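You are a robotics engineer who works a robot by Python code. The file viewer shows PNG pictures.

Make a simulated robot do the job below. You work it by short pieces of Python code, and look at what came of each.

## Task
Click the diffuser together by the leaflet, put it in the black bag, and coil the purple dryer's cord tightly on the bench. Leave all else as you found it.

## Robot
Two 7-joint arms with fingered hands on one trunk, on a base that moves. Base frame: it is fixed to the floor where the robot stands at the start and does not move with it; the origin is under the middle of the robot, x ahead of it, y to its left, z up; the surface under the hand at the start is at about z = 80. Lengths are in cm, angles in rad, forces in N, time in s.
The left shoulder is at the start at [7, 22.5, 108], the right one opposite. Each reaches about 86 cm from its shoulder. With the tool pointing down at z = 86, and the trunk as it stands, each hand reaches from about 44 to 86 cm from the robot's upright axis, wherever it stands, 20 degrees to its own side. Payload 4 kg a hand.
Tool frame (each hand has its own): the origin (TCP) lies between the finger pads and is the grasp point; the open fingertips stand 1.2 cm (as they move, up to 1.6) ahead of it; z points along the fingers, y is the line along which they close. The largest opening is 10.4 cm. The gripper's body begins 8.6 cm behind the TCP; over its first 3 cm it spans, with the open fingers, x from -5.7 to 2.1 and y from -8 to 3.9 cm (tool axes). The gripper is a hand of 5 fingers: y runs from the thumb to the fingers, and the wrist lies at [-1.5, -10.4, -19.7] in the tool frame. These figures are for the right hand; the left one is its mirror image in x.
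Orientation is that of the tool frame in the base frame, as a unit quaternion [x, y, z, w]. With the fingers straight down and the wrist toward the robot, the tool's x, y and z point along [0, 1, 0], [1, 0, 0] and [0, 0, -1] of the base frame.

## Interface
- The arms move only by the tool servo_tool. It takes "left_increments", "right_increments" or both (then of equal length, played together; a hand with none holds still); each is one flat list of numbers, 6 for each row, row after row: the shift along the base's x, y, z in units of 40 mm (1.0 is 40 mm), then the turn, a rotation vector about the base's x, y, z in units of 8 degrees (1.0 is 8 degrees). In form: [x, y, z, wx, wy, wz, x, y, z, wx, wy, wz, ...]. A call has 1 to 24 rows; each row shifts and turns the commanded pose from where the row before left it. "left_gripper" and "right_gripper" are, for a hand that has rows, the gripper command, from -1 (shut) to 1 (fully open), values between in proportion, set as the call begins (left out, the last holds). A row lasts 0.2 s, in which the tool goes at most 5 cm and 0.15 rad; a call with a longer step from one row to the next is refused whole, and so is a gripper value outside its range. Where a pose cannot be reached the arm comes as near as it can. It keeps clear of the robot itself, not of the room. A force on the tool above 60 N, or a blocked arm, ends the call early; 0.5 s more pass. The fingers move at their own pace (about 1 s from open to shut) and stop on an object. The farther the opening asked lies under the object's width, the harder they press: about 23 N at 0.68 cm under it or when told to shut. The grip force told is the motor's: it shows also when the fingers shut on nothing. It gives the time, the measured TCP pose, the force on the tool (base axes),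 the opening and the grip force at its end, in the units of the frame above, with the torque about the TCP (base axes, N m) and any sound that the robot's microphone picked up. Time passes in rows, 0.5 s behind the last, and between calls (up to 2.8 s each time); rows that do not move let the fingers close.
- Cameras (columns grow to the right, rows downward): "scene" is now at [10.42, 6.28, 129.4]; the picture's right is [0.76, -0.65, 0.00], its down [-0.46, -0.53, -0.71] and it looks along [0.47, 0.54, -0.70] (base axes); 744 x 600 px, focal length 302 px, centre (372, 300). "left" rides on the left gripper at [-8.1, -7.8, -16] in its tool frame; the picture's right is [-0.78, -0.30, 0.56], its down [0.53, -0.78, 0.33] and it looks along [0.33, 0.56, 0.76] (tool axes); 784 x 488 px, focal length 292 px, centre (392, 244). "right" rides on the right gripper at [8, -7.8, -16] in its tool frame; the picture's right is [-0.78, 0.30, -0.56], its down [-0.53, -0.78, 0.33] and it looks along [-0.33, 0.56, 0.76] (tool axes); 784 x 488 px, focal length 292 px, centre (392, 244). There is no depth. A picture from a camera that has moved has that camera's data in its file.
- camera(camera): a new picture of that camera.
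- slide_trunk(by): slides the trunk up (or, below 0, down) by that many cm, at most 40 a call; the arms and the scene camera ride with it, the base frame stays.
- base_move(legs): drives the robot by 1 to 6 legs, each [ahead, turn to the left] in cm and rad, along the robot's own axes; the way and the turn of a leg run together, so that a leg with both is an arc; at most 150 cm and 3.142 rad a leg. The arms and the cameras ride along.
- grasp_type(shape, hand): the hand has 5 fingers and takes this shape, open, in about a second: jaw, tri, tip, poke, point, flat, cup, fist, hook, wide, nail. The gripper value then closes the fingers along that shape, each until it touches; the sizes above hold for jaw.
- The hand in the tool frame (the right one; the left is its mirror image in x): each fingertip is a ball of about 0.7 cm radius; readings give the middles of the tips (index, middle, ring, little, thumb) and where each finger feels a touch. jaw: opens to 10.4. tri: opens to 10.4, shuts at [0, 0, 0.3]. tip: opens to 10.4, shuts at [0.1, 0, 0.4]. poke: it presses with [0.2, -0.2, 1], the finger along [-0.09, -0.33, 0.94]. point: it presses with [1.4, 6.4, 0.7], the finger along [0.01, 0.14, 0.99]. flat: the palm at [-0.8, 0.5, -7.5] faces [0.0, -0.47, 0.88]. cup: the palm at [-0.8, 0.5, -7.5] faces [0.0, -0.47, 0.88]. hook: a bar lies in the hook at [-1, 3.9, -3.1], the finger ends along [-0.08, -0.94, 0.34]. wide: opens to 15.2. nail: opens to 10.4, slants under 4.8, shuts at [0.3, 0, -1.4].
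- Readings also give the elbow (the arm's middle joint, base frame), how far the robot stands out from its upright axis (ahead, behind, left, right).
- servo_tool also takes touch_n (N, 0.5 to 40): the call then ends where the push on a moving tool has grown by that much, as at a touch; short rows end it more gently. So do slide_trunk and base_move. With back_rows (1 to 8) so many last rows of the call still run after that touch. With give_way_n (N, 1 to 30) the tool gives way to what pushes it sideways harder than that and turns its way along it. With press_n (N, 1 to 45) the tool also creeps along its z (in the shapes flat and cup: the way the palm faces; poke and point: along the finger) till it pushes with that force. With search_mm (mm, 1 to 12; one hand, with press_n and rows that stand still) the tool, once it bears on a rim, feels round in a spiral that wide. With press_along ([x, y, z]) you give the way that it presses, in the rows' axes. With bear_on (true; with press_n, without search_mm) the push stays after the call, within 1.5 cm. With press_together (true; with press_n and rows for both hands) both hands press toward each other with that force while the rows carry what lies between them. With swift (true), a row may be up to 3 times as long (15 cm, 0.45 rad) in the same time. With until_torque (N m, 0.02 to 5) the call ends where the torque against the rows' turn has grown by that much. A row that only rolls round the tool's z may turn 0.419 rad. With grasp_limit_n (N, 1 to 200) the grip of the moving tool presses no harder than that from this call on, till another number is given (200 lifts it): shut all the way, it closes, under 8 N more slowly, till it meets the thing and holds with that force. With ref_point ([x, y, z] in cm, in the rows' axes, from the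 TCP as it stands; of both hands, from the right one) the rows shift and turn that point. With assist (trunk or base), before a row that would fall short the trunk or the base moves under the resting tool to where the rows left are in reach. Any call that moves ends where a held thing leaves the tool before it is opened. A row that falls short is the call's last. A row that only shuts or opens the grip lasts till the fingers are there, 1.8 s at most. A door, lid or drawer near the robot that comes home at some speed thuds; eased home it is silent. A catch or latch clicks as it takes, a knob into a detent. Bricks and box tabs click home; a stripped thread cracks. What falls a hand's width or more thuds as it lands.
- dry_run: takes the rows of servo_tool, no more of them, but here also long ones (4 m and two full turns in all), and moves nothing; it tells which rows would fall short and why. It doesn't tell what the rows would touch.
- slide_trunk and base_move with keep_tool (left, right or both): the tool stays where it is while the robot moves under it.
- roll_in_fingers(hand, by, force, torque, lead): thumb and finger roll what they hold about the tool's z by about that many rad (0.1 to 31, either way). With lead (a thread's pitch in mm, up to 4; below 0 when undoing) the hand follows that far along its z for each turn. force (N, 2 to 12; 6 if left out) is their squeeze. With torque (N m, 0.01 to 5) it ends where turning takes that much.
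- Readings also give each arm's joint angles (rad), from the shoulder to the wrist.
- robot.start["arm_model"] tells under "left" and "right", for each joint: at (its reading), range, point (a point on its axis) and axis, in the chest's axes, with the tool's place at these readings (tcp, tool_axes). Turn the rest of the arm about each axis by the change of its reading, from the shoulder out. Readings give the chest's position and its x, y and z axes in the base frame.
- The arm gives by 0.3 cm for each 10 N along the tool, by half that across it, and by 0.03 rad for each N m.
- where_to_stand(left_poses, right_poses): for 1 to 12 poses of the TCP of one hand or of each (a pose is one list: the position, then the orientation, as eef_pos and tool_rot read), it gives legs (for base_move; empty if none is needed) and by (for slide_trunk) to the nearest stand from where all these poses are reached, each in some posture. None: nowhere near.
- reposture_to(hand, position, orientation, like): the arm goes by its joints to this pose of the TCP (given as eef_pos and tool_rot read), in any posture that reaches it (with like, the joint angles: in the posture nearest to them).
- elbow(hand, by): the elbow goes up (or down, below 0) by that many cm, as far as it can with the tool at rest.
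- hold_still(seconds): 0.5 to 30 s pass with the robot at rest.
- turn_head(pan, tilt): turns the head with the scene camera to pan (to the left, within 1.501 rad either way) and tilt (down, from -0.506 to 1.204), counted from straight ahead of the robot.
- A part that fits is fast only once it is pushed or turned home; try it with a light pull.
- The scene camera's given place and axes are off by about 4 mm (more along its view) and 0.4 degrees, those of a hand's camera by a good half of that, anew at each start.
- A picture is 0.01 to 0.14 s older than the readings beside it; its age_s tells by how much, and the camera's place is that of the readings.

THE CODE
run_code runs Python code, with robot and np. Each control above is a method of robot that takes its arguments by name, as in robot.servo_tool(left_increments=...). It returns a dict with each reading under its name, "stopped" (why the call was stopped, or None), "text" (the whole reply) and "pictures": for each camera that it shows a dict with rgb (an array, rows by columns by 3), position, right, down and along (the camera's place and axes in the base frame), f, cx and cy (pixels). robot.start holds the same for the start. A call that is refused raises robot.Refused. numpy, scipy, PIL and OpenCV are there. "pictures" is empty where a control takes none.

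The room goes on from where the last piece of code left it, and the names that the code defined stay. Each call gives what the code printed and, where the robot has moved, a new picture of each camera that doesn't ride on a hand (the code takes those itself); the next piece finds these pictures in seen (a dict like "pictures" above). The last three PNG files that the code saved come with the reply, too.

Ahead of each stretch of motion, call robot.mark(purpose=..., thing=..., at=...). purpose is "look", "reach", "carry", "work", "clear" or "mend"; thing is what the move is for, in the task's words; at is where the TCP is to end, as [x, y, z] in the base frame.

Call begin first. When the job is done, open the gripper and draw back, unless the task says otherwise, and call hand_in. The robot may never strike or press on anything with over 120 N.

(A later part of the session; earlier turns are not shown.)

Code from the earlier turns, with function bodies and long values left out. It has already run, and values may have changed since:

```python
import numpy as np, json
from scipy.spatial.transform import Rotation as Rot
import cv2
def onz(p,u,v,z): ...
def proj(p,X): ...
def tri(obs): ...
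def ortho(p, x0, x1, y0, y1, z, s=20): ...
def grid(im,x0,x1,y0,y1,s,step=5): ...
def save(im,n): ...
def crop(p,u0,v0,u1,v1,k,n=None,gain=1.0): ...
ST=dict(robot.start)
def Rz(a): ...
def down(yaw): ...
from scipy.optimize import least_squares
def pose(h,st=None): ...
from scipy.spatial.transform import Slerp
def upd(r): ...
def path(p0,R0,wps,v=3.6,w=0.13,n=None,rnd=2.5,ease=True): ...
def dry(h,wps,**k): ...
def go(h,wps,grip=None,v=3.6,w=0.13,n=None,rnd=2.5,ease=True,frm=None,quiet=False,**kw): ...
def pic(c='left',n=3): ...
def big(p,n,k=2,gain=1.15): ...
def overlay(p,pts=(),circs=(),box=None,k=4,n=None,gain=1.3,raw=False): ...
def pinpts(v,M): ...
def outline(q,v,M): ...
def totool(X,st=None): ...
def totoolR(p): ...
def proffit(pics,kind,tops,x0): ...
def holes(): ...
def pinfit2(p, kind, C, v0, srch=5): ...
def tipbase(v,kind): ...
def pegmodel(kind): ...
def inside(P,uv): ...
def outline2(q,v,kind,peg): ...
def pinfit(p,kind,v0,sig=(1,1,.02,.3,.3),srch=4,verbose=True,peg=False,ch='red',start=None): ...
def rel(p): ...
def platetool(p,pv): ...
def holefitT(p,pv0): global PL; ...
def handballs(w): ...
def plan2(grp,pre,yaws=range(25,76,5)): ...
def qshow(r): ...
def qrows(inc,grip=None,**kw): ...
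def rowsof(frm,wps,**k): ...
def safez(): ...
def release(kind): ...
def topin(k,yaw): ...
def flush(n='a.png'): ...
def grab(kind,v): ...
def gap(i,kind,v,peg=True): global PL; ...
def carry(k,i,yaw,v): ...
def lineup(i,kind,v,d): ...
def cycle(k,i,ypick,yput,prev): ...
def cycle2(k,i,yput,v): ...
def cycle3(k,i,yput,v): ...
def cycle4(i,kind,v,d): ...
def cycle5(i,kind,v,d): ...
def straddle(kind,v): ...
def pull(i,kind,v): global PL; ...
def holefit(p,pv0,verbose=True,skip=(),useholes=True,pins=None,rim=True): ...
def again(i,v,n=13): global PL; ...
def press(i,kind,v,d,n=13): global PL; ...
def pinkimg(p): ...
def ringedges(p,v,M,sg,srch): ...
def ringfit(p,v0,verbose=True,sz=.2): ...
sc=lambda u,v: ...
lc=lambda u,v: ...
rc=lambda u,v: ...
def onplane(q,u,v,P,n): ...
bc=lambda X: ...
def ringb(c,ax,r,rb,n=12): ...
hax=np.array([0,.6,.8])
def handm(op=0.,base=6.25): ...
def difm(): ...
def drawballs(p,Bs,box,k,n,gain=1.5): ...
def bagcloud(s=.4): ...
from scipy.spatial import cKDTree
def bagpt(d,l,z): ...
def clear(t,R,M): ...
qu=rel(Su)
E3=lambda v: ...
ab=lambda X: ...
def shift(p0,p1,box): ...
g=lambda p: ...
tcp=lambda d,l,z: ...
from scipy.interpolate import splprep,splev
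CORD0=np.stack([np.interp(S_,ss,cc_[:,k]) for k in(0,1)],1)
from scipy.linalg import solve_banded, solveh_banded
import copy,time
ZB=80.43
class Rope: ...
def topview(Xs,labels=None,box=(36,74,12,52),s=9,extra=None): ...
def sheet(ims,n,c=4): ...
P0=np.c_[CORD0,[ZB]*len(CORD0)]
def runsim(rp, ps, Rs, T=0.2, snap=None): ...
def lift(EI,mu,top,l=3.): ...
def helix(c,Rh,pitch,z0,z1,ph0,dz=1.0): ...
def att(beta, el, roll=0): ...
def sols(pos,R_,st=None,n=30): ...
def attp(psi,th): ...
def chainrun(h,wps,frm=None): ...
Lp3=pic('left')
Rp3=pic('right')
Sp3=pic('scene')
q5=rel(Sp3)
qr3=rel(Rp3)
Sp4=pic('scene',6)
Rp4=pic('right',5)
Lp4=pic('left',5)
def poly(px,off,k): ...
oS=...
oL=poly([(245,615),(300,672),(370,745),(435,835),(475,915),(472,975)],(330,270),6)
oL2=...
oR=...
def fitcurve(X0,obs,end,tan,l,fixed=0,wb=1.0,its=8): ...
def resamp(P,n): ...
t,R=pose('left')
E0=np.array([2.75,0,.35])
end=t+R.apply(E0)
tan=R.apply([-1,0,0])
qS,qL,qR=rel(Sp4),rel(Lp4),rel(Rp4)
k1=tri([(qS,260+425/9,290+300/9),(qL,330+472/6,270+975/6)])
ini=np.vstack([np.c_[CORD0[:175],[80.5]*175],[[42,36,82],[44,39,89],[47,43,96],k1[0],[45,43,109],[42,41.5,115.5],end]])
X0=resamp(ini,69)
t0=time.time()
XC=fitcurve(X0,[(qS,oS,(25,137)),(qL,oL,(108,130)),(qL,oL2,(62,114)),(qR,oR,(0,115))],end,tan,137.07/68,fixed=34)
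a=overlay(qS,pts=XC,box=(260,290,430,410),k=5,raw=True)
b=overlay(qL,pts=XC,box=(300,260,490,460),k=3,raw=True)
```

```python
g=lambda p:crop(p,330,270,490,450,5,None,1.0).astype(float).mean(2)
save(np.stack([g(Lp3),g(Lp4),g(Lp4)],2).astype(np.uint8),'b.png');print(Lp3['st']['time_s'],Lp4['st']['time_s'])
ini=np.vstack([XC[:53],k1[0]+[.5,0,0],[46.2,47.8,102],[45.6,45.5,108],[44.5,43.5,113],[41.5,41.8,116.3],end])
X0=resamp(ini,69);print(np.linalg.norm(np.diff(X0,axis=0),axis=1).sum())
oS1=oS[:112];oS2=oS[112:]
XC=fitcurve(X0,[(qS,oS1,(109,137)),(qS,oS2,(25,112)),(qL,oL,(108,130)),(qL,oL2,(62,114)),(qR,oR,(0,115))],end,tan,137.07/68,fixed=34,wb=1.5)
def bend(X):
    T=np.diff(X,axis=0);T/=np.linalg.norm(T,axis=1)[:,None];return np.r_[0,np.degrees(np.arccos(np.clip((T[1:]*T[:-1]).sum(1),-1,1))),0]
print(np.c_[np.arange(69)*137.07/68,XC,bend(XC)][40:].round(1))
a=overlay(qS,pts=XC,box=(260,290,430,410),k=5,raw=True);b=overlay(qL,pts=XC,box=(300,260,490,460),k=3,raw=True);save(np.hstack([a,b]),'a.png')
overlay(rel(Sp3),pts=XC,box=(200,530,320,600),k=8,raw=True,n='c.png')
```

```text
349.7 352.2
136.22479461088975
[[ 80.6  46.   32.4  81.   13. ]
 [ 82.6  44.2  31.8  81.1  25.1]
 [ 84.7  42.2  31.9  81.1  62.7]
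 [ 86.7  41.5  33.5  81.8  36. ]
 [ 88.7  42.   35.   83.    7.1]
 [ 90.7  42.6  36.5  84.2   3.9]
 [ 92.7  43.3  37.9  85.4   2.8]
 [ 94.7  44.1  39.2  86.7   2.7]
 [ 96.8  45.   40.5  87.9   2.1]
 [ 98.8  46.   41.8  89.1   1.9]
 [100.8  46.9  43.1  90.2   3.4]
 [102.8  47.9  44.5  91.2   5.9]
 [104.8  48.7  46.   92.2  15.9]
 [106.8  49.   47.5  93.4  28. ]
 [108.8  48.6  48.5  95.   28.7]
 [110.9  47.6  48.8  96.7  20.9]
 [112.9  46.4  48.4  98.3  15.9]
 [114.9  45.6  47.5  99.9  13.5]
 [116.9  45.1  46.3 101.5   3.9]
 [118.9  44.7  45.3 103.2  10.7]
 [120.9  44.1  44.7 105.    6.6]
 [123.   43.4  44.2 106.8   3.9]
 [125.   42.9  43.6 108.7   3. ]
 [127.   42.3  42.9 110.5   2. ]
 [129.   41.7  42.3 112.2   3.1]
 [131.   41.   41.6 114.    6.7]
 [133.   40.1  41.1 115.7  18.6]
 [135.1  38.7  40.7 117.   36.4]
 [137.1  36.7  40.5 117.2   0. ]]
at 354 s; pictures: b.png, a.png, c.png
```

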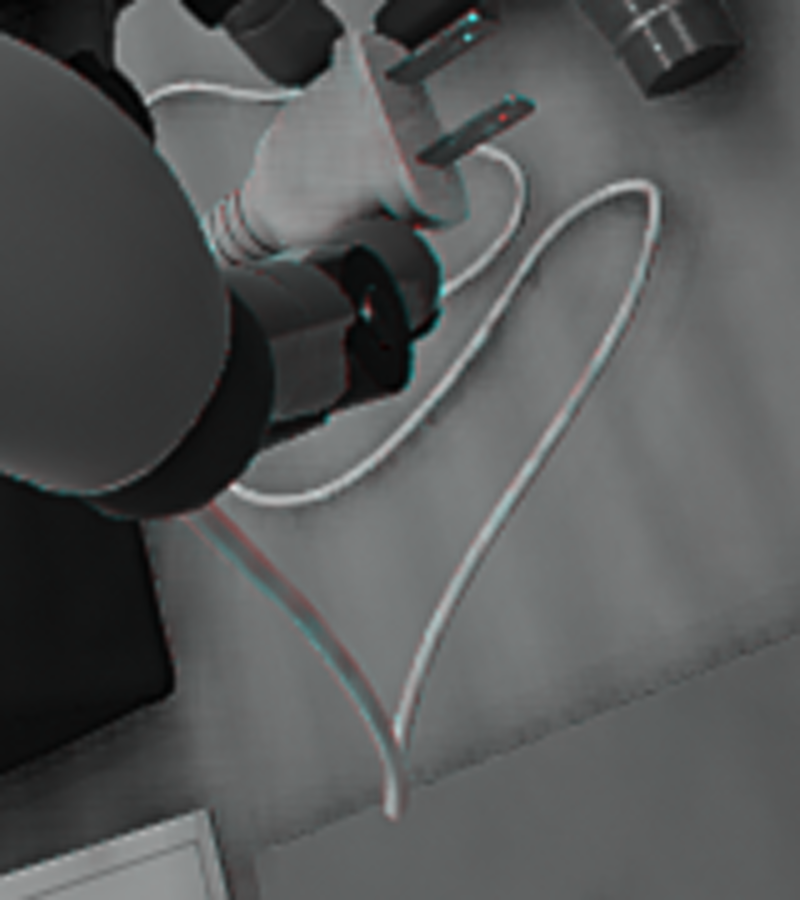

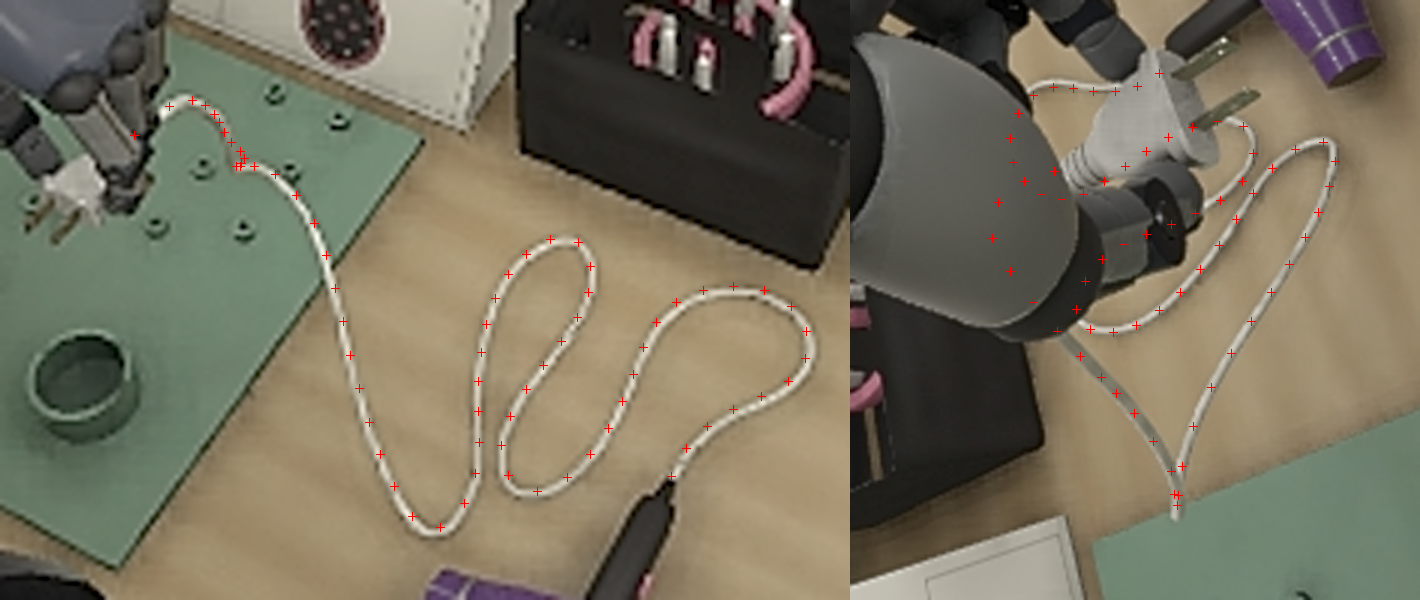

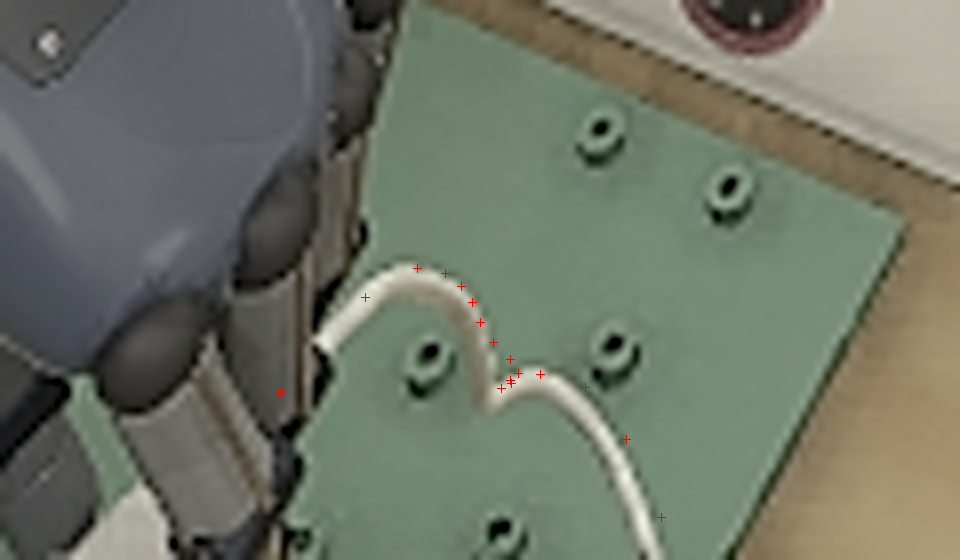

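```python
def qmul(a,b):
    ax,ay,az,aw=a.T;bx,by,bz,bw=b.T
    return np.stack([aw*bx+ax*bw+ay*bz-az*by,aw*by-ax*bz+ay*bw+az*bx,aw*bz+ax*by-ay*bx+az*bw,aw*bw-ax*bx-ay*by-az*bz],-1)
def qexp(w):
    a=np.sqrt((w*w).sum(-1))+1e-12;return np.concatenate([w*(np.sin(a/2)/a)[:,None],np.cos(a/2)[:,None]],1)
def qlog(q):
    q=q*np.where(q[:,3:]<0,-1,1);n=np.sqrt((q[:,:3]**2).sum(1))+1e-12;return q[:,:3]*(2*np.arctan2(n,q[:,3])/n)[:,None]
def qmat(q):
    x,y,z,w=q.T;return np.stack([1-2*(y*y+z*z),2*(x*y-z*w),2*(x*z+y*w),2*(x*y+z*w),1-2*(x*x+z*z),2*(y*z-x*w),2*(x*z-y*w),2*(y*z+x*w),1-2*(x*x+y*y)],-1).reshape(-1,3,3)
def skew(v):
    S=np.zeros((len(v),3,3));S[:,0,1]=-v[:,2];S[:,0,2]=v[:,1];S[:,1,0]=v[:,2];S[:,1,2]=-v[:,0];S[:,2,0]=-v[:,1];S[:,2,1]=v[:,0];return S
CJ=np.array([-1,-1,-1,1.]);I3=np.eye(3)
class Cord:
    # nodes 0..n, frames 0..n (frame i = segment i..i+1; frame 0 is inside the dryer, frame n is the plug)
    def __init__(s,P,l=3.,Ep=0.,r=0.,Es=3000.,My=150.,gj=.8,ty=1.,mu=.8,dt=.1,db=3.,box=False):
        P=np.array(P,float);n=int(round(np.linalg.norm(np.diff(P,axis=0),axis=1).sum()/l));X=resamp(P,n+1)
        s.l=l=137.07/n;e0=P[1]-P[0];e1=P[-1]-P[-2];T=np.vstack([e0,np.diff(X,axis=0),e1]);an=np.unwrap(np.arctan2(T[:,1],T[:,0]))
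        s.q=qexp(np.c_[0*an,0*an,an]);t=np.c_[np.cos(an),np.sin(an),0*an];x=np.vstack([X[0]-t[0]*l,X[0]+np.vstack([[0,0,0],np.cumsum(t[1:-1]*l,0)])])
        s.x=x;s.n=len(x);s.v=x*0;s.k0=qlog(qmul(s.q[:-1]*CJ,s.q[1:]));s.kp=s.k0.copy();s.k=s.k0.copy();s.kr=r*s.k0
        s.Ep,s.Es,s.My,s.mu,s.dt,s.db,s.box=Ep,Es,My,mu,dt,db,box;s.g=np.array([gj,1,1.]);s.y=np.array([ty,1,1.])
        s.anc=x[:,:2].copy();s.N=np.full(s.n,l);s.F=np.zeros((s.n-1,3));s.w=np.full(s.n,l);s.fr=np.ones(s.n)
        N=6*s.n;a,b=np.meshgrid(np.arange(6),np.arange(6),indexing='ij');i=np.arange(s.n)[:,None,None]
        s.md=np.broadcast_to(a>=b,(s.n,6,6));s.iD=((a-b+0*i)*N+6*i+b)[s.md];s.iO=((6+a-b)*N+6*i[:-1]+b).ravel()
    def mom(s,k):
        d=s.Es/s.l*s.g*(k-s.kp);u=d/(s.My*s.y+1e-9)
        f=1/np.maximum(1,np.abs(u) if s.box else np.sqrt((u*u).sum(1))[:,None]);return d*f,f*np.ones(3)
    def step(s,end=None,qe=None,it=6,pins=()):
        n,l,dt=s.n,s.l,s.dt;x0=s.x;xp=x0+s.v*dt;x=x0.copy();q=s.q.copy();m=s.w/981/dt**2;kf=500.*l;ks=2e4;k00=s.k;cb=s.db/dt/l;KB=1e7
        if end is not None: q[-1]=qe
        for k_ in range(it):
            Rm=qmat(q);t=Rm[:-1,:,0];c=x[1:]-x[:-1]-l*t;F=ks*c;S=skew(t)*l
            dq=qmul(q[:-1]*CJ,q[1:]);k=qlog(dq);Mp,f=s.mom(k);M=Mp+s.Ep/l*s.g*(k-s.kr)+cb*(k-k00)
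            Rh=qmat(qmul(q[:-1],qexp(k/2)));Mw=np.einsum('nij,nj->ni',Rh,M);Kd=s.g*(s.Es*f+s.Ep)/l+cb;Kw=(Rh*Kd[:,None,:])@Rh.transpose(0,2,1)
            g=np.zeros((n,6));D=np.zeros((n,6,6));O=np.zeros((n-1,6,6))
            g[:,:3]=m[:,None]*(x-xp+.05*(x-x0));g[:,2]+=s.w;g[:-1,:3]-=F;g[1:,:3]+=F;g[:-1,3:]+=-l*np.cross(t,F)-Mw;g[1:,3:]+=Mw
            pen=np.maximum(ZB-x[:,2],0);g[:,2]-=kf*pen;dd=x[:,:2]-s.anc;kt=s.mu*s.N/np.maximum(np.sqrt((dd*dd).sum(1)),.03);g[:,:2]+=kt[:,None]*dd
            D[:,0,0]=D[:,1,1]=1.05*m+kt;D[:,2,2]=1.05*m+kf*(pen>0);D[:-1,:3,:3]+=ks*I3;D[1:,:3,:3]+=ks*I3
            P_=I3-t[:,:,None]*t[:,None,:];Ft=(s.F*t).sum(1);Fp=np.sqrt(np.maximum((s.F**2).sum(1)-Ft**2,0))
            D[:-1,3:,3:]+=(ks*l*l+l*(np.maximum(Ft,0)+.3*Fp))[:,None,None]*P_+Kw;D[1:,3:,3:]+=Kw;D[:,3:,3:]+=2.*I3
            D[:-1,3:,:3]+=ks*S;D[:-1,:3,3:]-=ks*S;O[:,:3,:3]=-ks*I3;O[:,:3,3:]=ks*S;O[:,3:,3:]=-Kw
            D[0]+=1e10*np.eye(6)
            if end is not None: D[-1,:3,:3]+=KB*I3;g[-1,:3]+=KB*(x[-1]-end);D[-1,3:,3:]+=1e11*I3
            for j,pp in pins: D[j,:3,:3]+=1e4*I3;g[j,:3]+=1e4*(x[j]-pp)
            A=np.zeros(12*6*n);A[s.iD]=D[s.md];A[s.iO]=O.ravel()
            du=solveh_banded(A.reshape(12,-1),-g.ravel(),lower=True,check_finite=False).reshape(n,6)
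            s.F=ks*(c+np.diff(du[:,:3],axis=0)+np.einsum('nij,nj->ni',S,du[:-1,3:]))
            du*=min(1,.25/(np.abs(du[:,3:]).max()+1e-9));x=x+du[:,:3];q=qmul(qexp(du[:,3:]),q)
            x[:,2]=np.where(pen>0,x[:,2],np.maximum(x[:,2],ZB-.002))
        s.q=q/np.sqrt((q*q).sum(1))[:,None];k=qlog(qmul(q[:-1]*CJ,q[1:]));Mp,f=s.mom(k);s.kp=k-Mp/(s.Es/l*s.g);s.k=k
        s.N=.5*s.N+.5*np.minimum(kf*np.maximum(ZB-x[:,2],0),60);s.N[x[:,2]>ZB+.02]=0
        dd=x[:,:2]-s.anc;r=np.linalg.norm(dd,axis=1);s.anc=x[:,:2]-dd*(np.minimum(1,.03/np.maximum(r,1e-9))*(s.N>0))[:,None]
        s.v=(x-x0)/dt;s.x=x
    def run(s,ps,Rs,sub=2,it=5,snap=None):
        out=[];Q=Rot.concatenate(list(Rs)).as_quat()
        for i in range(1,len(ps)):
            w=qlog(qmul(Q[i:i+1],Q[i-1:i]*CJ))
            for j in range(sub): f=(j+1)/sub;s.step(ps[i-1]+(ps[i]-ps[i-1])*f,qmul(qexp(w*f),Q[i-1:i])[0],it)
            if snap and i%snap==0: out.append(s.x[1:].copy())
        return out
    def curve(s,n=69):
        from scipy.interpolate import CubicSpline
        return CubicSpline(np.linspace(0,1,s.n-1),s.x[1:])(np.linspace(0,1,n))
E1=end.copy()
def sim1(**kw):
    c=Cord(P0,**kw);e=c.x[-1].copy();R_=Rot.from_quat(c.q[-1]);R1=Rz(180+9.5)
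    ps=[e+(E1-e)*f for f in np.linspace(0,1,31)]+[E1]*5;sl=Slerp([0,1],Rot.concatenate([R_,R1]));Rs=[sl(min(1,i/5)) for i in range(36)]
    c.run(ps,Rs);return c
def err1(c): return np.sqrt(((c.curve()-XC)**2).sum(1)[25:].mean())
def views(Xs,labels,ref=None,s=5,z1=125,xb=(32,72),yb=(15,55)):
    ims=[]
    for X,lb in zip(Xs,labels):
        row=[]
        for f,W,H in ((lambda P:np.stack([(yb[1]-P[:,1]),(xb[1]-P[:,0])],1),yb[1]-yb[0],z1-78),(lambda P:np.stack([(yb[1]-P[:,1]),(z1-P[:,2])],1),yb[1]-yb[0],z1-78),(lambda P:np.stack([(P[:,0]-xb[0]),(z1-P[:,2])],1),xb[1]-xb[0],z1-78)):
            im=np.full((int(H*s),int(W*s),3),240,np.uint8)
            if ref is not None: cv2.polylines(im,[(f(ref)*s).round().astype(np.int32)],False,(0,0,0),1,cv2.LINE_AA)
            cv2.polylines(im,[(f(X)*s).round().astype(np.int32)],False,(230,30,30),1,cv2.LINE_AA);row.append(im)
        im=np.hstack(row);cv2.putText(im,lb,(3,12),0,.42,(0,0,200),1);im[:,-1]=0;im[-1]=0;ims.append(im)
    return ims
t0=time.time();Xs=[];lb=[]
for kw in [dict(Ep=E,r=1,Es=1,My=.01) for E in(100,300,900)]+[dict(Ep=E,r=.6,Es=1,My=.01) for E in(100,300,900)]+[dict(Ep=0,Es=5000,My=M) for M in(40,80,160)]+[dict(Ep=0,Es=600,My=M) for M in(40,80,160)]:
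    c=sim1(**kw);Xs.append(c.curve());lb.append(f'{kw} {err1(c):.2f}')
print(time.time()-t0);sheet(views(Xs,lb,XC,s=4.3),'a.png',3)
```

```text
8.796033382415771
at 354 s; pictures: a.png
```

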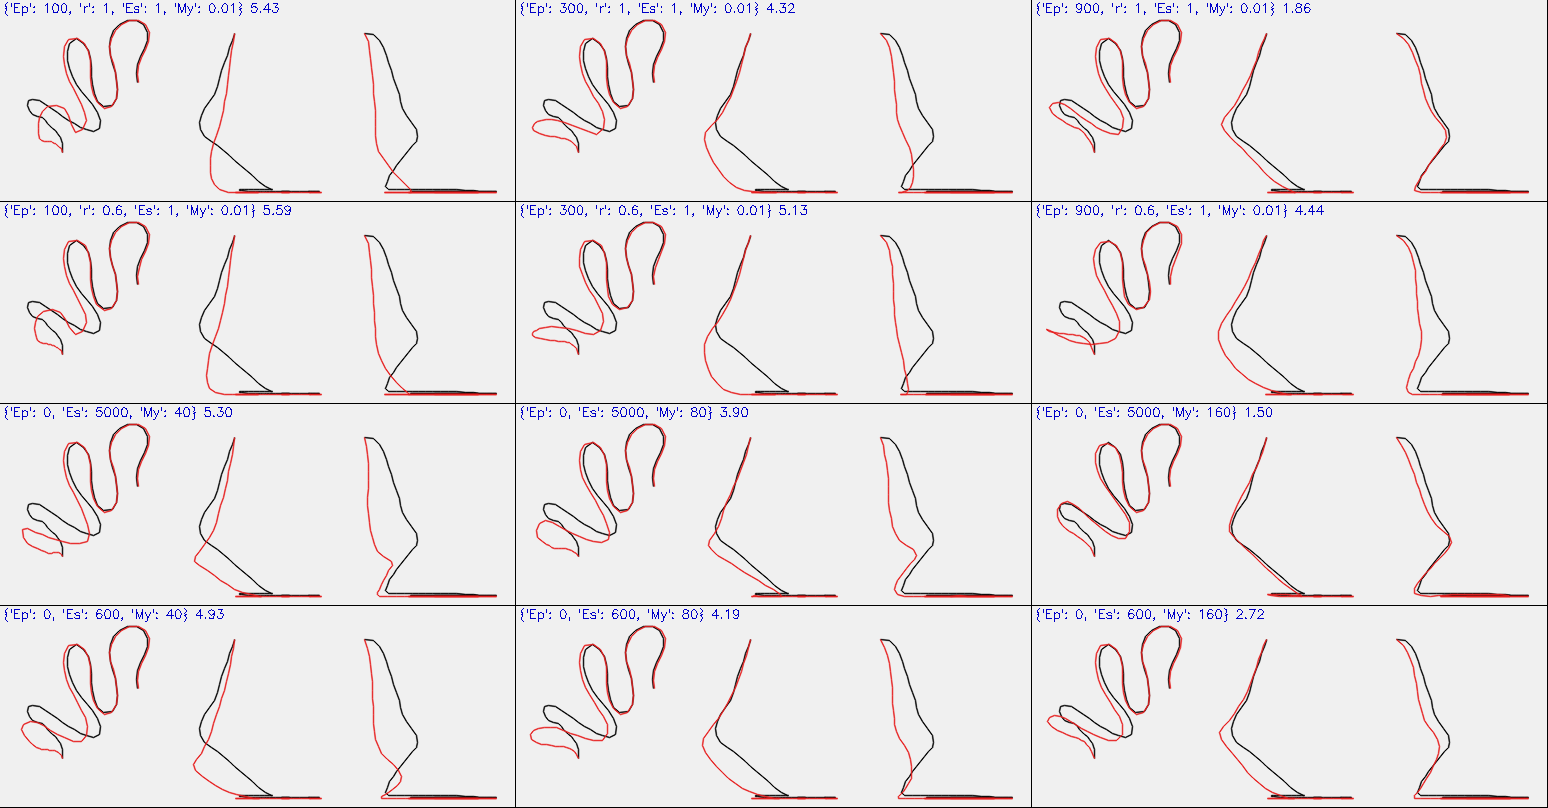

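```python
t0=time.time();Xs=[];lb=[];res=[]
for kw in [dict(Ep=E,r=1,Es=1,My=.01,gj=g_,mu=mu) for E in(1200,1700,2500) for g_ in(.3,.8) for mu in(.4,.8)]+[dict(Ep=Ep,Es=Es,My=M,mu=mu,ty=ty) for Ep in(0,100) for Es in(2000,8000) for M in(160,210,270) for mu in(.4,.8) for ty in (.5,1)]:
    c=sim1(**kw);res.append((err1(c),kw,c.curve()))
print(time.time()-t0)
el=sorted(res[:12],key=lambda a:a[0]);pl=sorted(res[12:],key=lambda a:a[0])
for e,kw,_ in el[:5]+pl[:14]: print(round(e,2),kw)
S_=el[:3]+pl[:6];sheet(views([a[2] for a in S_],[f'{a[0]:.2f} {a[1]}' for a in S_],XC,s=4.3),'a.png',3)
```

```text
37.92750024795532
0.9 {'Ep': 1700, 'r': 1, 'Es': 1, 'My': 0.01, 'gj': 0.8, 'mu': 0.4}
1.17 {'Ep': 1700, 'r': 1, 'Es': 1, 'My': 0.01, 'gj': 0.3, 'mu': 0.4}
1.19 {'Ep': 1200, 'r': 1, 'Es': 1, 'My': 0.01, 'gj': 0.8, 'mu': 0.4}
1.27 {'Ep': 1200, 'r': 1, 'Es': 1, 'My': 0.01, 'gj': 0.3, 'mu': 0.4}
1.28 {'Ep': 2500, 'r': 1, 'Es': 1, 'My': 0.01, 'gj': 0.8, 'mu': 0.4}
0.98 {'Ep': 100, 'Es': 2000, 'My': 270, 'mu': 0.4, 'ty': 0.5}
1.01 {'Ep': 100, 'Es': 2000, 'My': 270, 'mu': 0.4, 'ty': 1}
1.06 {'Ep': 0, 'Es': 2000, 'My': 270, 'mu': 0.4, 'ty': 0.5}
1.08 {'Ep': 0, 'Es': 2000, 'My': 270, 'mu': 0.4, 'ty': 1}
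1.35 {'Ep': 100, 'Es': 8000, 'My': 210, 'mu': 0.8, 'ty': 1}
1.37 {'Ep': 0, 'Es': 8000, 'My': 210, 'mu': 0.8, 'ty': 1}
1.42 {'Ep': 100, 'Es': 2000, 'My': 210, 'mu': 0.4, 'ty': 1}
1.43 {'Ep': 100, 'Es': 2000, 'My': 210, 'mu': 0.4, 'ty': 0.5}
1.49 {'Ep': 100, 'Es': 8000, 'My': 270, 'mu': 0.8, 'ty': 1}
1.5 {'Ep': 0, 'Es': 8000, 'My': 270, 'mu': 0.8, 'ty': 1}
1.52 {'Ep': 0, 'Es': 2000, 'My': 210, 'mu': 0.8, 'ty': 1}
1.53 {'Ep': 0, 'Es': 2000, 'My': 270, 'mu': 0.8, 'ty': 1}
1.56 {'Ep': 100, 'Es': 8000, 'My': 210, 'mu': 0.8, 'ty': 0.5}
1.58 {'Ep': 0, 'Es': 8000, 'My': 210, 'mu': 0.8, 'ty': 0.5}
at 354 s; pictures: a.png
```

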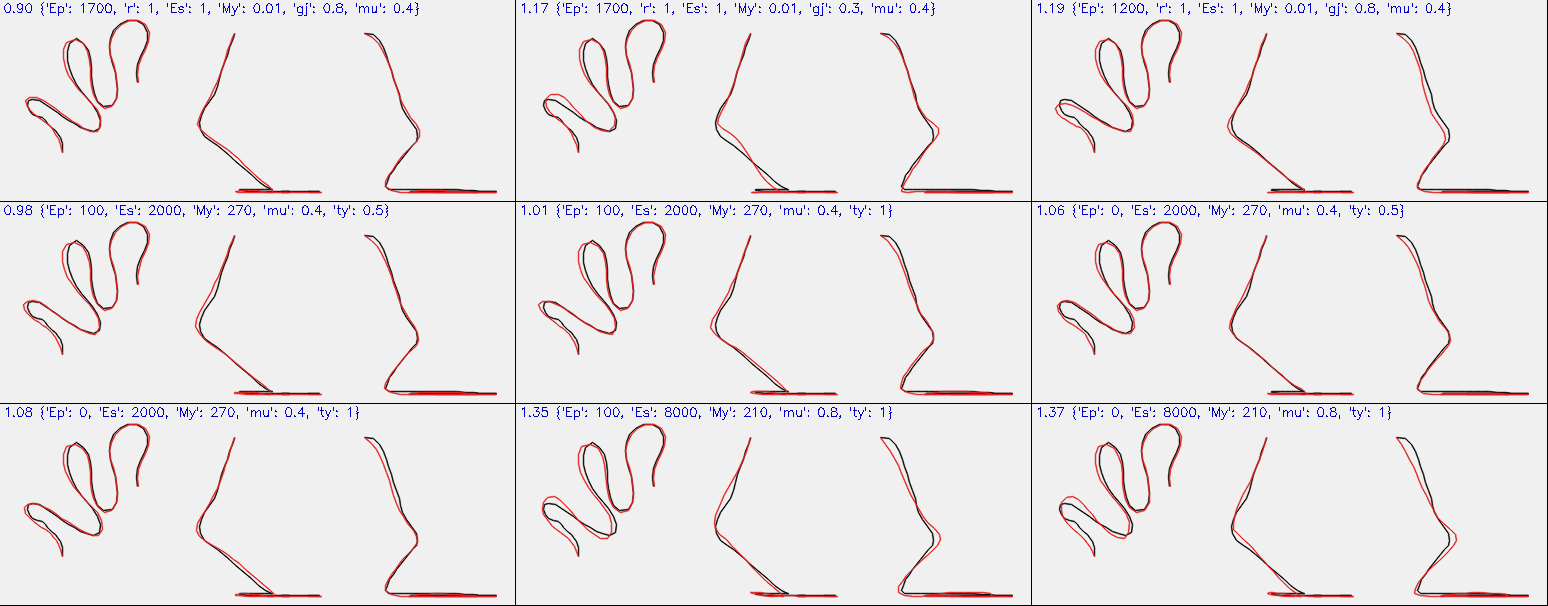

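```python
r=upd(robot.hold_still(seconds=15)); print(r['left_mean force'],r['left_gripper_width'])
Lp5=pic('left',5);Sp5=pic('scene',6);Rp5=pic('right',5)
g=lambda p:crop(p,330,270,490,450,5,None,1.0).astype(float).mean(2)
a=np.stack([g(Lp4),g(Lp5),g(Lp5)],2).astype(np.uint8)
g=lambda p:crop(p,260,290,380,410,7.5,None,1.0).astype(float).mean(2)
b=np.stack([g(Sp4),g(Sp5),g(Sp5)],2).astype(np.uint8);save(np.hstack([a,b]),'b.png')
t0=time.time();Xs=[];lb=[]
for kw in (dict(Es=2000,My=270,mu=.4),dict(Es=8000,My=200,mu=.6,Ep=50)):
    c=sim1(**kw);e=c.x[-1].copy();R_=Rot.from_quat(c.q[-1]);Ru=Rz(270)*Rot.from_euler('y',-90,degrees=True)
    ps,Rs=path(e,R_,[(np.array([52,36,150.]),Ru),(np.array([57,33,211.]),Ru)],v=2.,rnd=8);c.run(ps,Rs)
    Xs.append(c.curve());lb.append(str(kw))
    for Rh,pitch in ((7,45),(10,45)):
        d=copy.deepcopy(c);cc=np.array([57,33.])-Rh*np.array([np.cos(1.1),np.sin(1.1)]);H=helix(cc,Rh,pitch,211,84,np.degrees(1.1),dz=1.2)
        d.run(list(H),[Ru]*len(H));Xs.append(d.curve());lb.append(f'Rh {Rh} pitch {pitch}')
print(time.time()-t0);sheet(views(Xs,lb,None,s=2.8,z1=215,xb=(20,80),yb=(0,60)),'a.png',3)
```

```text
[0.12, 0.05, -0.37] 2.43
11.824473857879639
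at 369 s; pictures: scene, b.png, a.png
```

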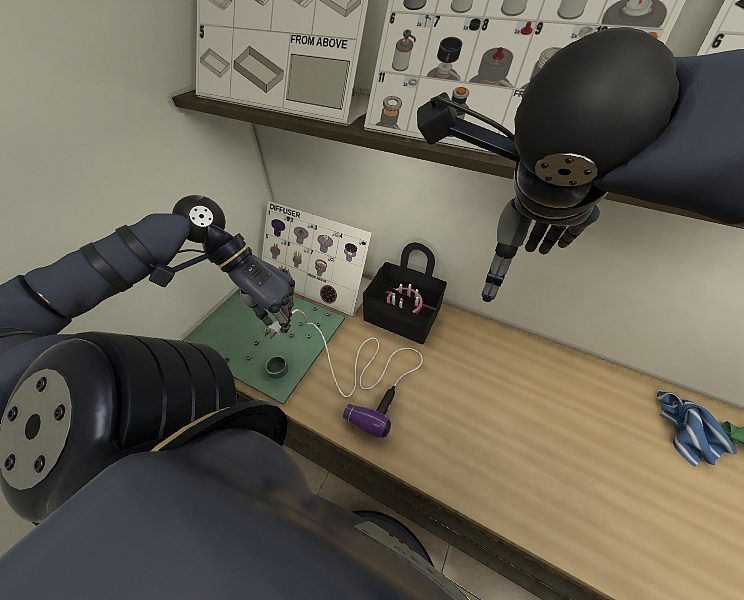

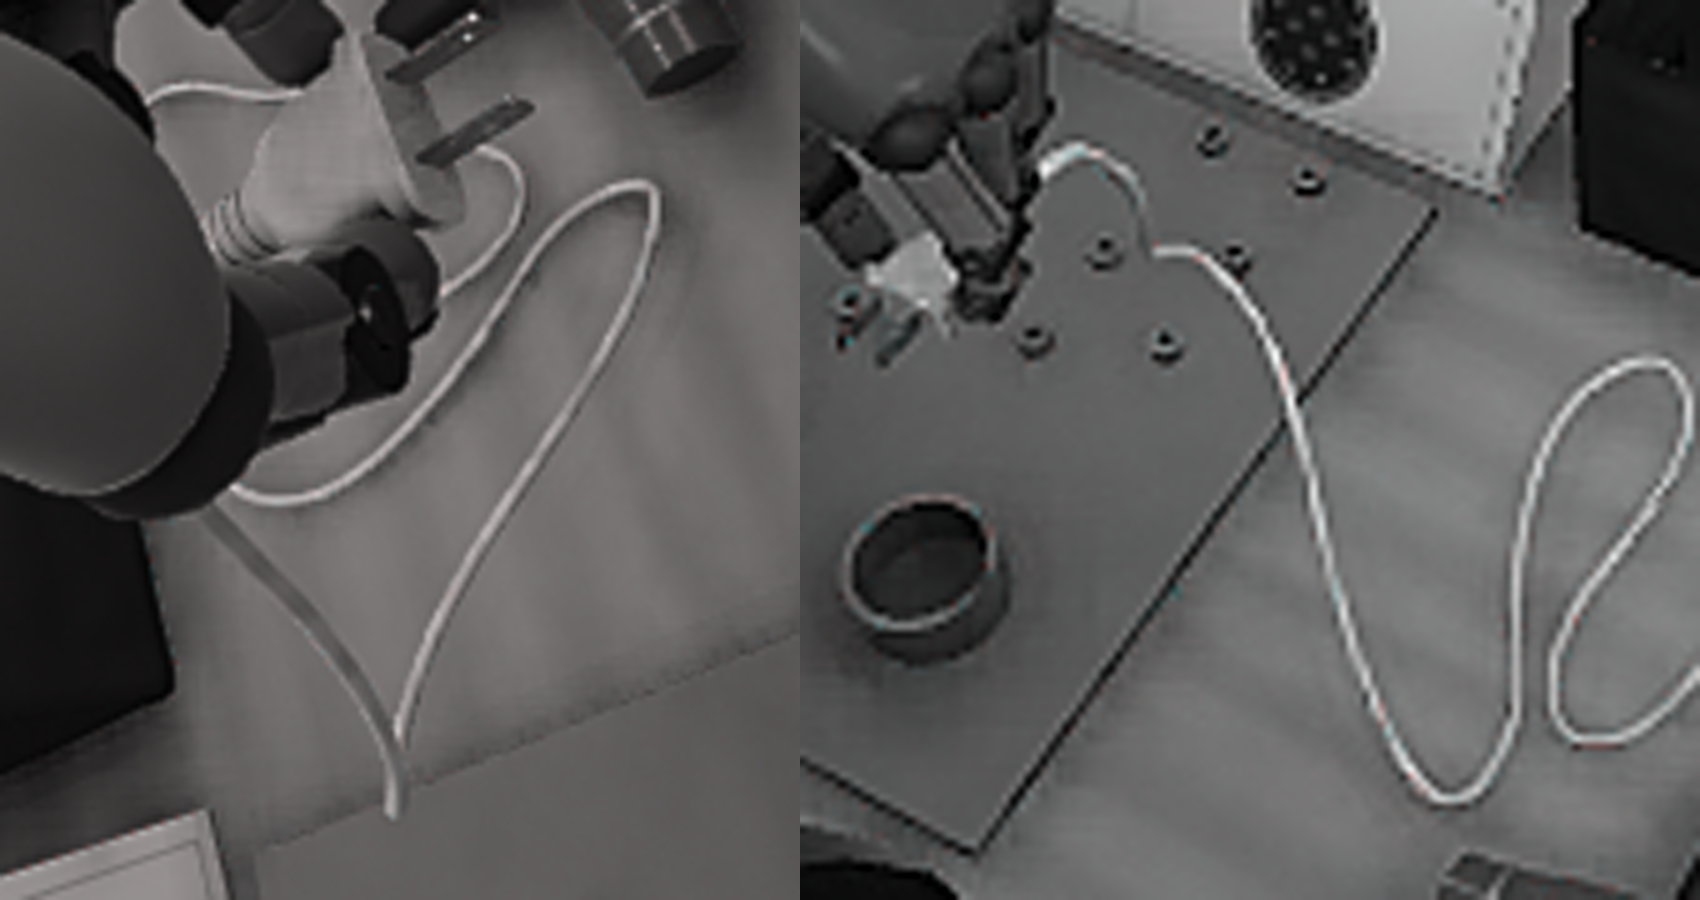

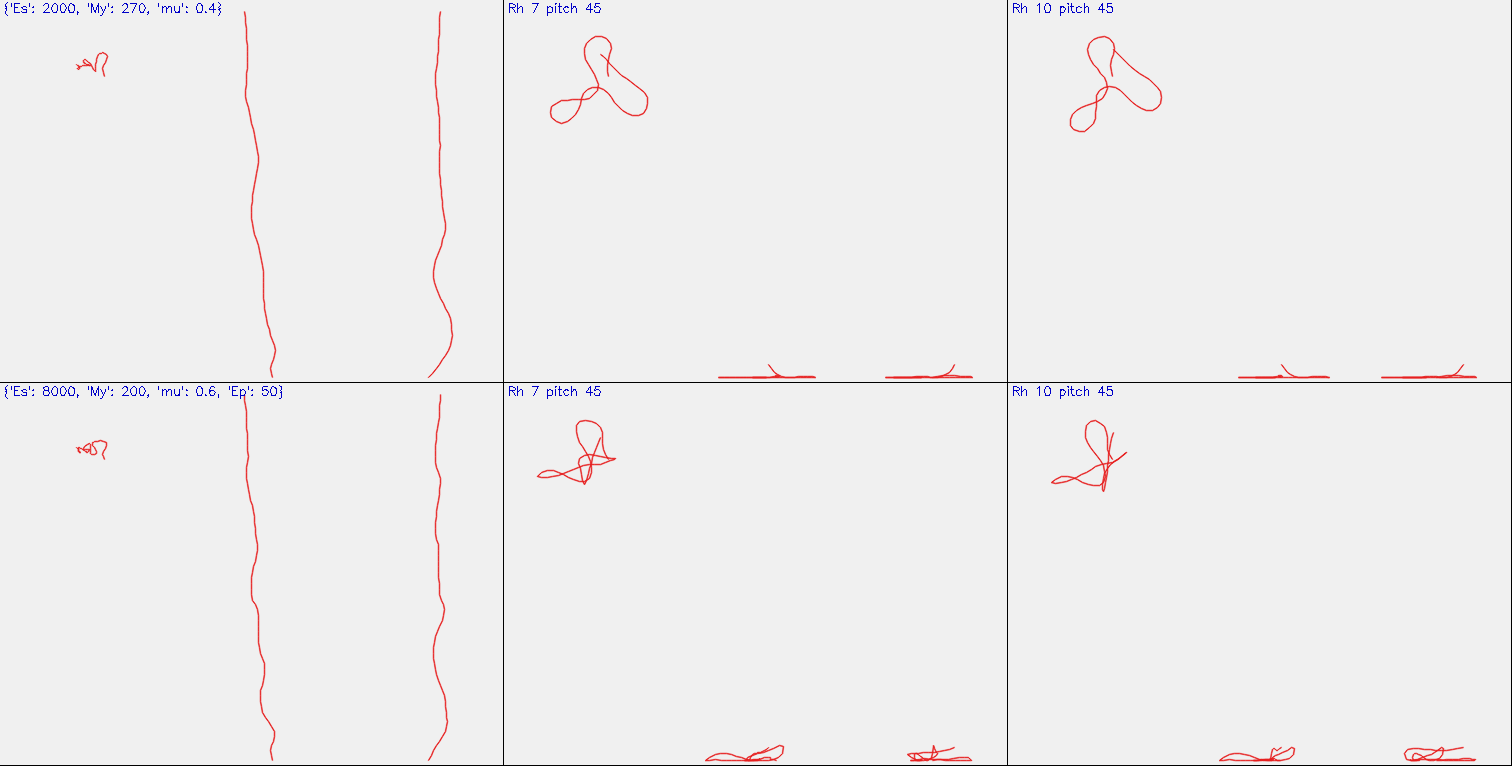

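```python
def spin(h,pos,y0,y1,tilt=0,n=20,pre=()):
    f=lambda y:down(y)*Rot.from_euler('x',tilt,degrees=True)
    w=list(pre)+[(np.array(pos,float),f(y)) for y in np.linspace(y0,y1,n)]
    return chainrun(h,w).split('\n')[0]
print((down(0)*Rot.from_euler('x',37,degrees=True)).apply(hax))
for pos in ((38,41,82.3),(46,38,82.3),(54,34,82.3)):
    for tilt in (0,18,37):
        print(pos,tilt,spin('left',pos,-79,-79+22*25,tilt,23))
```

```text
[-0.  0. -1.]
(38, 41, 82.3) 0 left hand would fall short: row 6, 19, 20, 21, 22, 23 (row 6: joint 5 at its end (1 is at the shoulder); short by 0.1 cm and 0.122 rad; another posture of the arm reaches the last pose; with assist the robot looks for a place from which the rows are in reach)
(38, 41, 82.3) 18 left hand would fall short: row 14, 15, 16, 17, 18, 19, 20, 21 (row 14: the arm would meet the robot's body; short by 0.0 cm and 0.244 rad; another posture of the arm reaches the last pose; with assist the robot looks for a place from which the rows are in reach)
(38, 41, 82.3) 37 left hand would fall short: row 13, 14, 15, 16, 17, 18, 19, 20 (row 13: the arm would meet the robot's body; short by 0.1 cm and 0.122 rad; another posture of the arm reaches the last pose; with assist the robot looks for a place from which the rows are in reach)
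(46, 38, 82.3) 0 left hand would fall short: row 14, 15, 16, 17, 18, 19, 20, 21, 22, 23 (row 14: joint 7 at its end (1 is at the shoulder); short by 0.1 cm and 0.436 rad; another posture of the arm reaches the last pose; with assist the robot looks for a place from which the rows are in reach)
(46, 38, 82.3) 18 left hand would fall short: row 15, 16, 17, 18, 19, 20, 21, 22 (row 15: joint 7 at its end (1 is at the shoulder); short by 0.0 cm and 0.401 rad; another posture of the arm reaches the last pose; with assist the robot looks for a place from which the rows are in reach)
(46, 38, 82.3) 37 left hand would fall short: row 13, 14, 15, 16, 17, 18, 19, 20 (row 13: the arm would meet the robot's body; short by 0.0 cm and 0.227 rad; another posture of the arm reaches the last pose; with assist the robot looks for a place from which the rows are in reach)
(54, 34, 82.3) 0 left hand would fall short: row 11, 12, 13, 14, 15, 16, 17, 18, 19 (row 11: joint 4 at its end (1 is at the shoulder); short by 0.1 cm and 0.401 rad; another posture of the arm reaches the last pose; with assist the robot looks for a place from which the rows are in reach)
(54, 34, 82.3) 18 left hand would fall short: row 13, 14, 15, 16, 17, 18, 19, 20, 21 (row 13: joint 7 at its end (1 is at the shoulder); short by 0.0 cm and 0.07 rad; another posture of the arm reaches the last pose; with assist the robot looks for a place from which the rows are in reach)
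(54, 34, 82.3) 37 left hand would fall short: row 13, 14, 15, 16, 17, 18, 19, 20 (row 13: the arm would meet the robot's body; short by 0.0 cm and 0.367 rad; another posture of the arm reaches the last pose; with assist the robot looks for a place from which the rows are in reach)
at 369 s; pictures: scene
```

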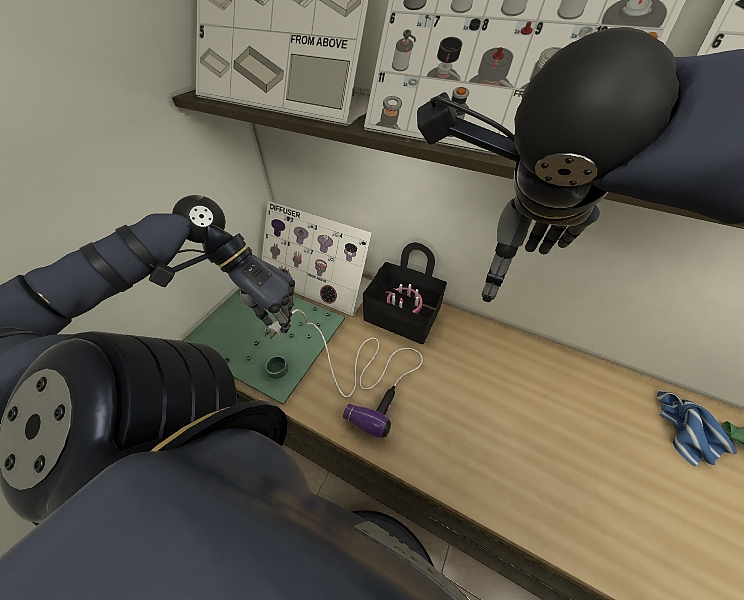

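```python
t,R=pose('left');tg=np.array([34.6,40.25,82.2])
print(dry('left',[(tg,R)]))
robot.mark(purpose='carry',thing="purple dryer's cord (plug down to the bench, to roll the cord up)",at=list(tg))
r=go('left',[(tg,R)],v=3.0)
print(ST['left_joint angles'],ST['left_elbow'],ST['chest position'])
Lq1=pic('left',4);Rq1=pic('right',4);Sq1=pic('scene',5)
def top(p,box=(28,74,14,54),s=20,z=80.5,ref=None):
    x0,x1,y0,y1=box;im=grid(ortho(rel(p),x0,x1,y0,y1,z,s),x0,x1,y0,y1,s)
    if ref is not None:
        for P in ref: cv2.circle(im,(int((y1-P[1])*s),int((x1-P[0])*s)),1,(255,0,0),-1)
    return im
save(np.hstack([top(Sq1,ref=CORD0),top(Rq1,ref=CORD0)]),'a.png');big(Lq1,'b.png')
```

```text
every row is in reach
left fingertips at the last pose, as now bent (base frame): [[34.9, 38.4, 81.8], [35.3, 40.6, 88.0], [37.0, 40.9, 88.8], [38.1, 41.2, 89.3], [34.2, 42.0, 82.0]]
t=372.2 stop=None pos=[34.45, 40.14, 82.16] F=[0.4, 0.4, -0.4] M=[-0.01, 0.01, 0.02] w=2.43 gf=8.9 rpy [  0.13   0.22 -80.13]
   | left_touch: [[0.01, 1.28, 0.41], -, -, -, [0.02, -1.4, 0.23]]
   | left joints allow a turn about the tool's z of: [3.316, -6.283]
[0.567, 1.133, -1.735, 1.232, 2.798, -0.599, -2.412] [21.5, 51.46, 130.21] [6.61, 0.03, 143.82]
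at 372 s; pictures: scene, a.png, b.png
```

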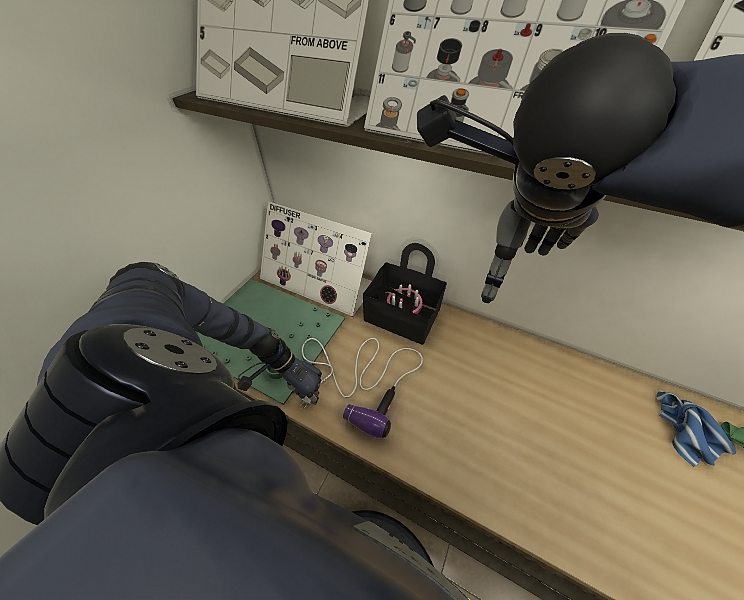

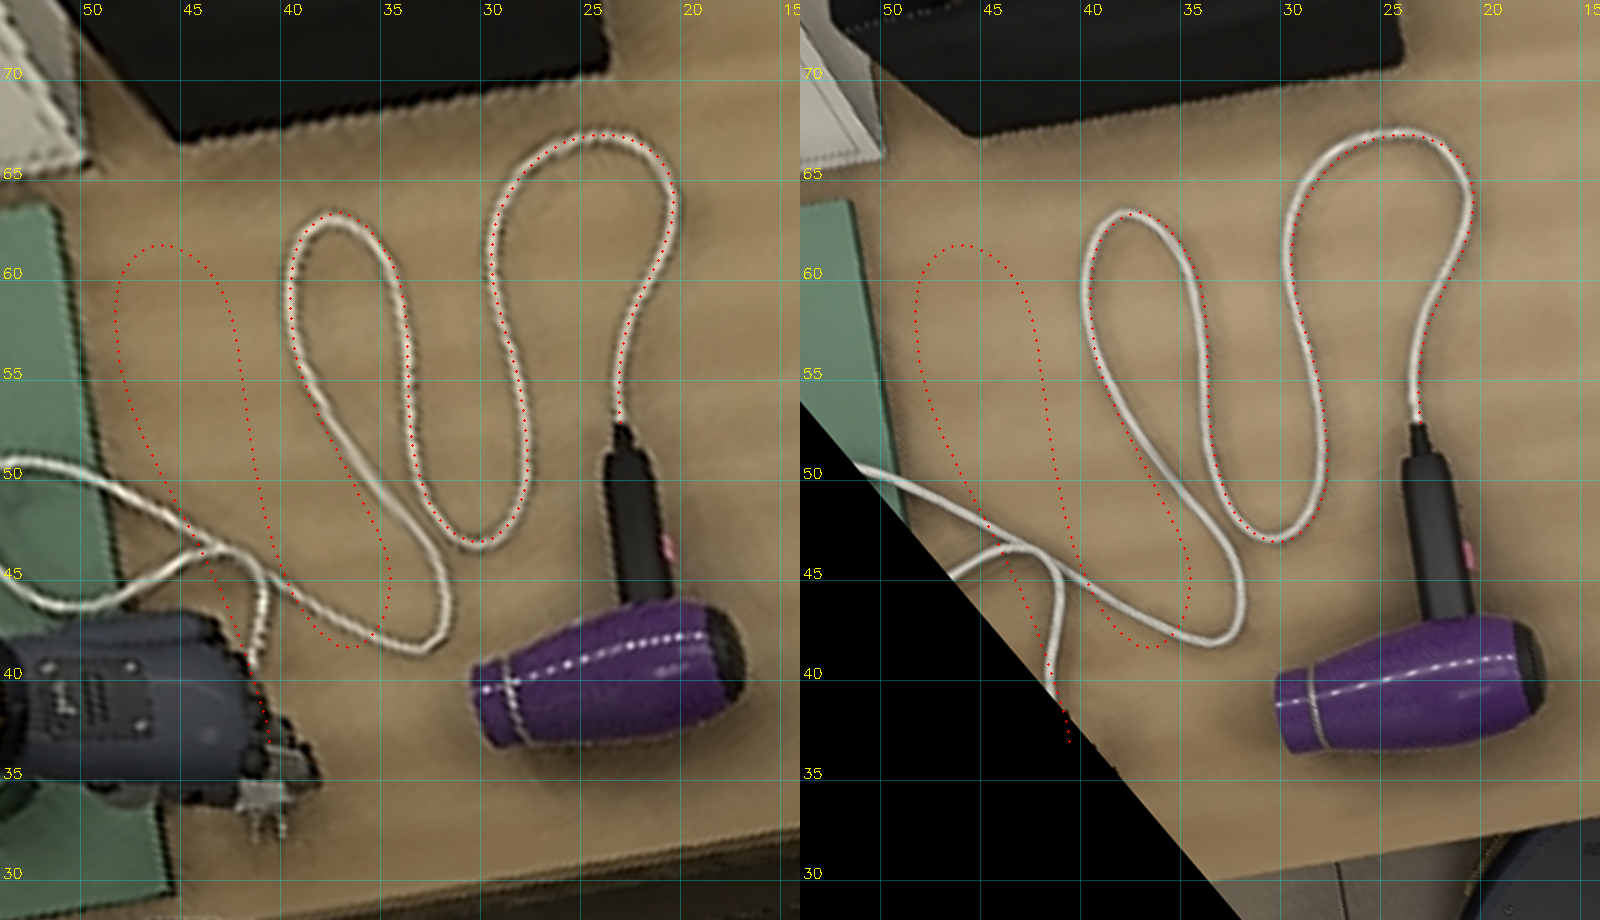

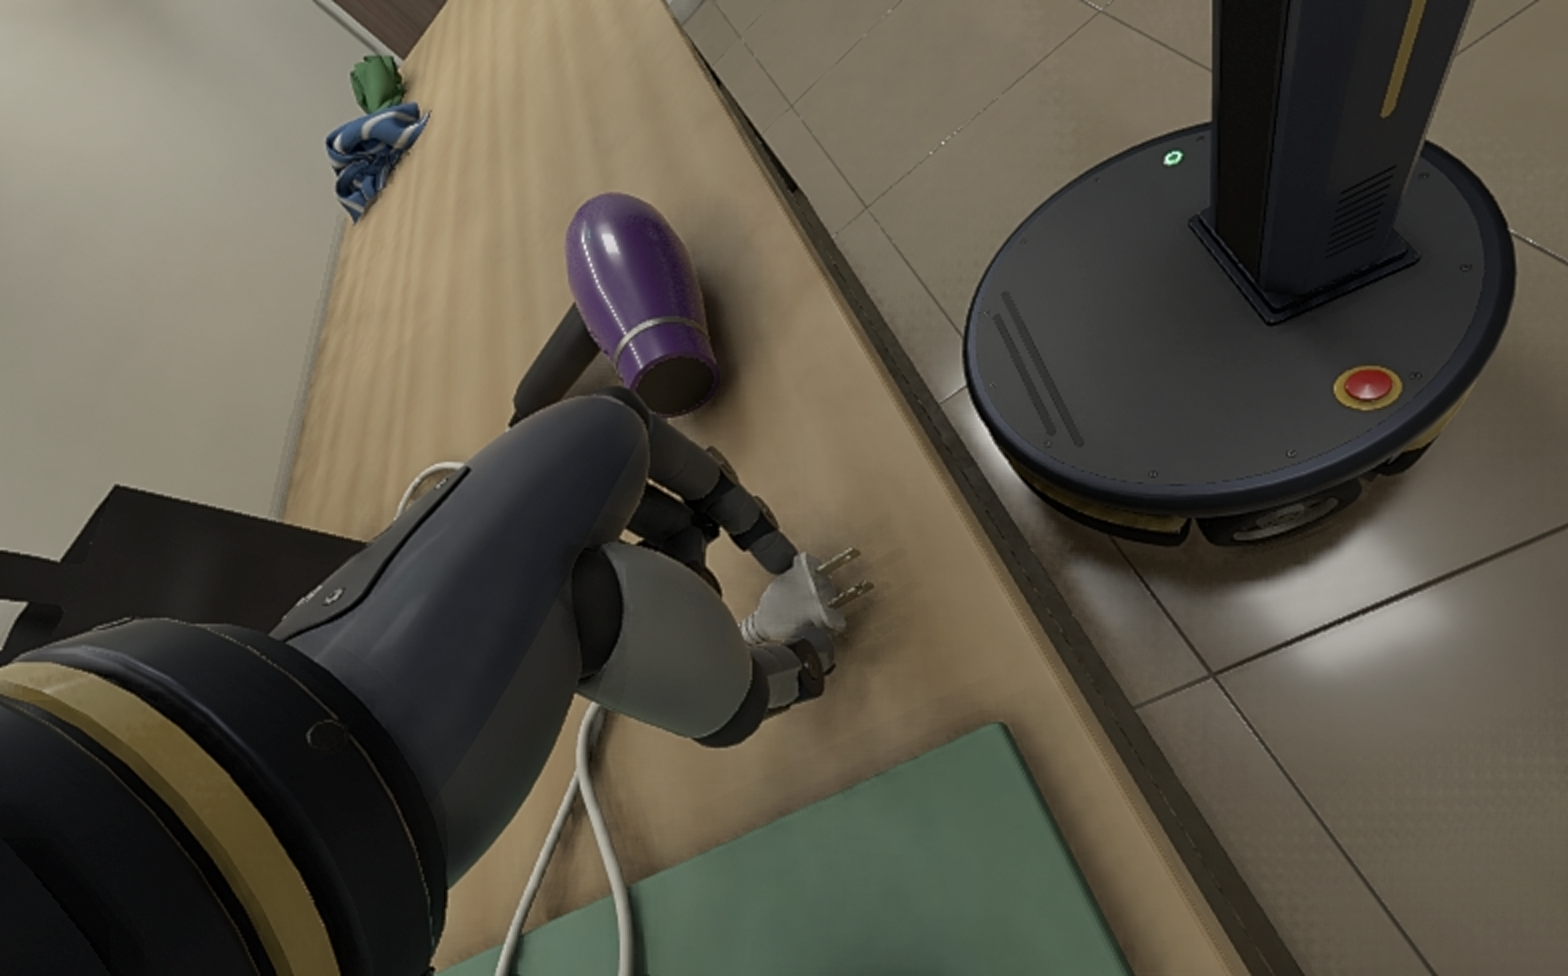

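```python
bx=(30,66,28,62)
save(top(Sq1,bx,28),'a.png');crop(Sq1,285,325,365,410,12,'b.png');crop(Lq1,220,330,360,488,6,'c.png')
```

```text
at 372 s; pictures: a.png, b.png, c.png
```

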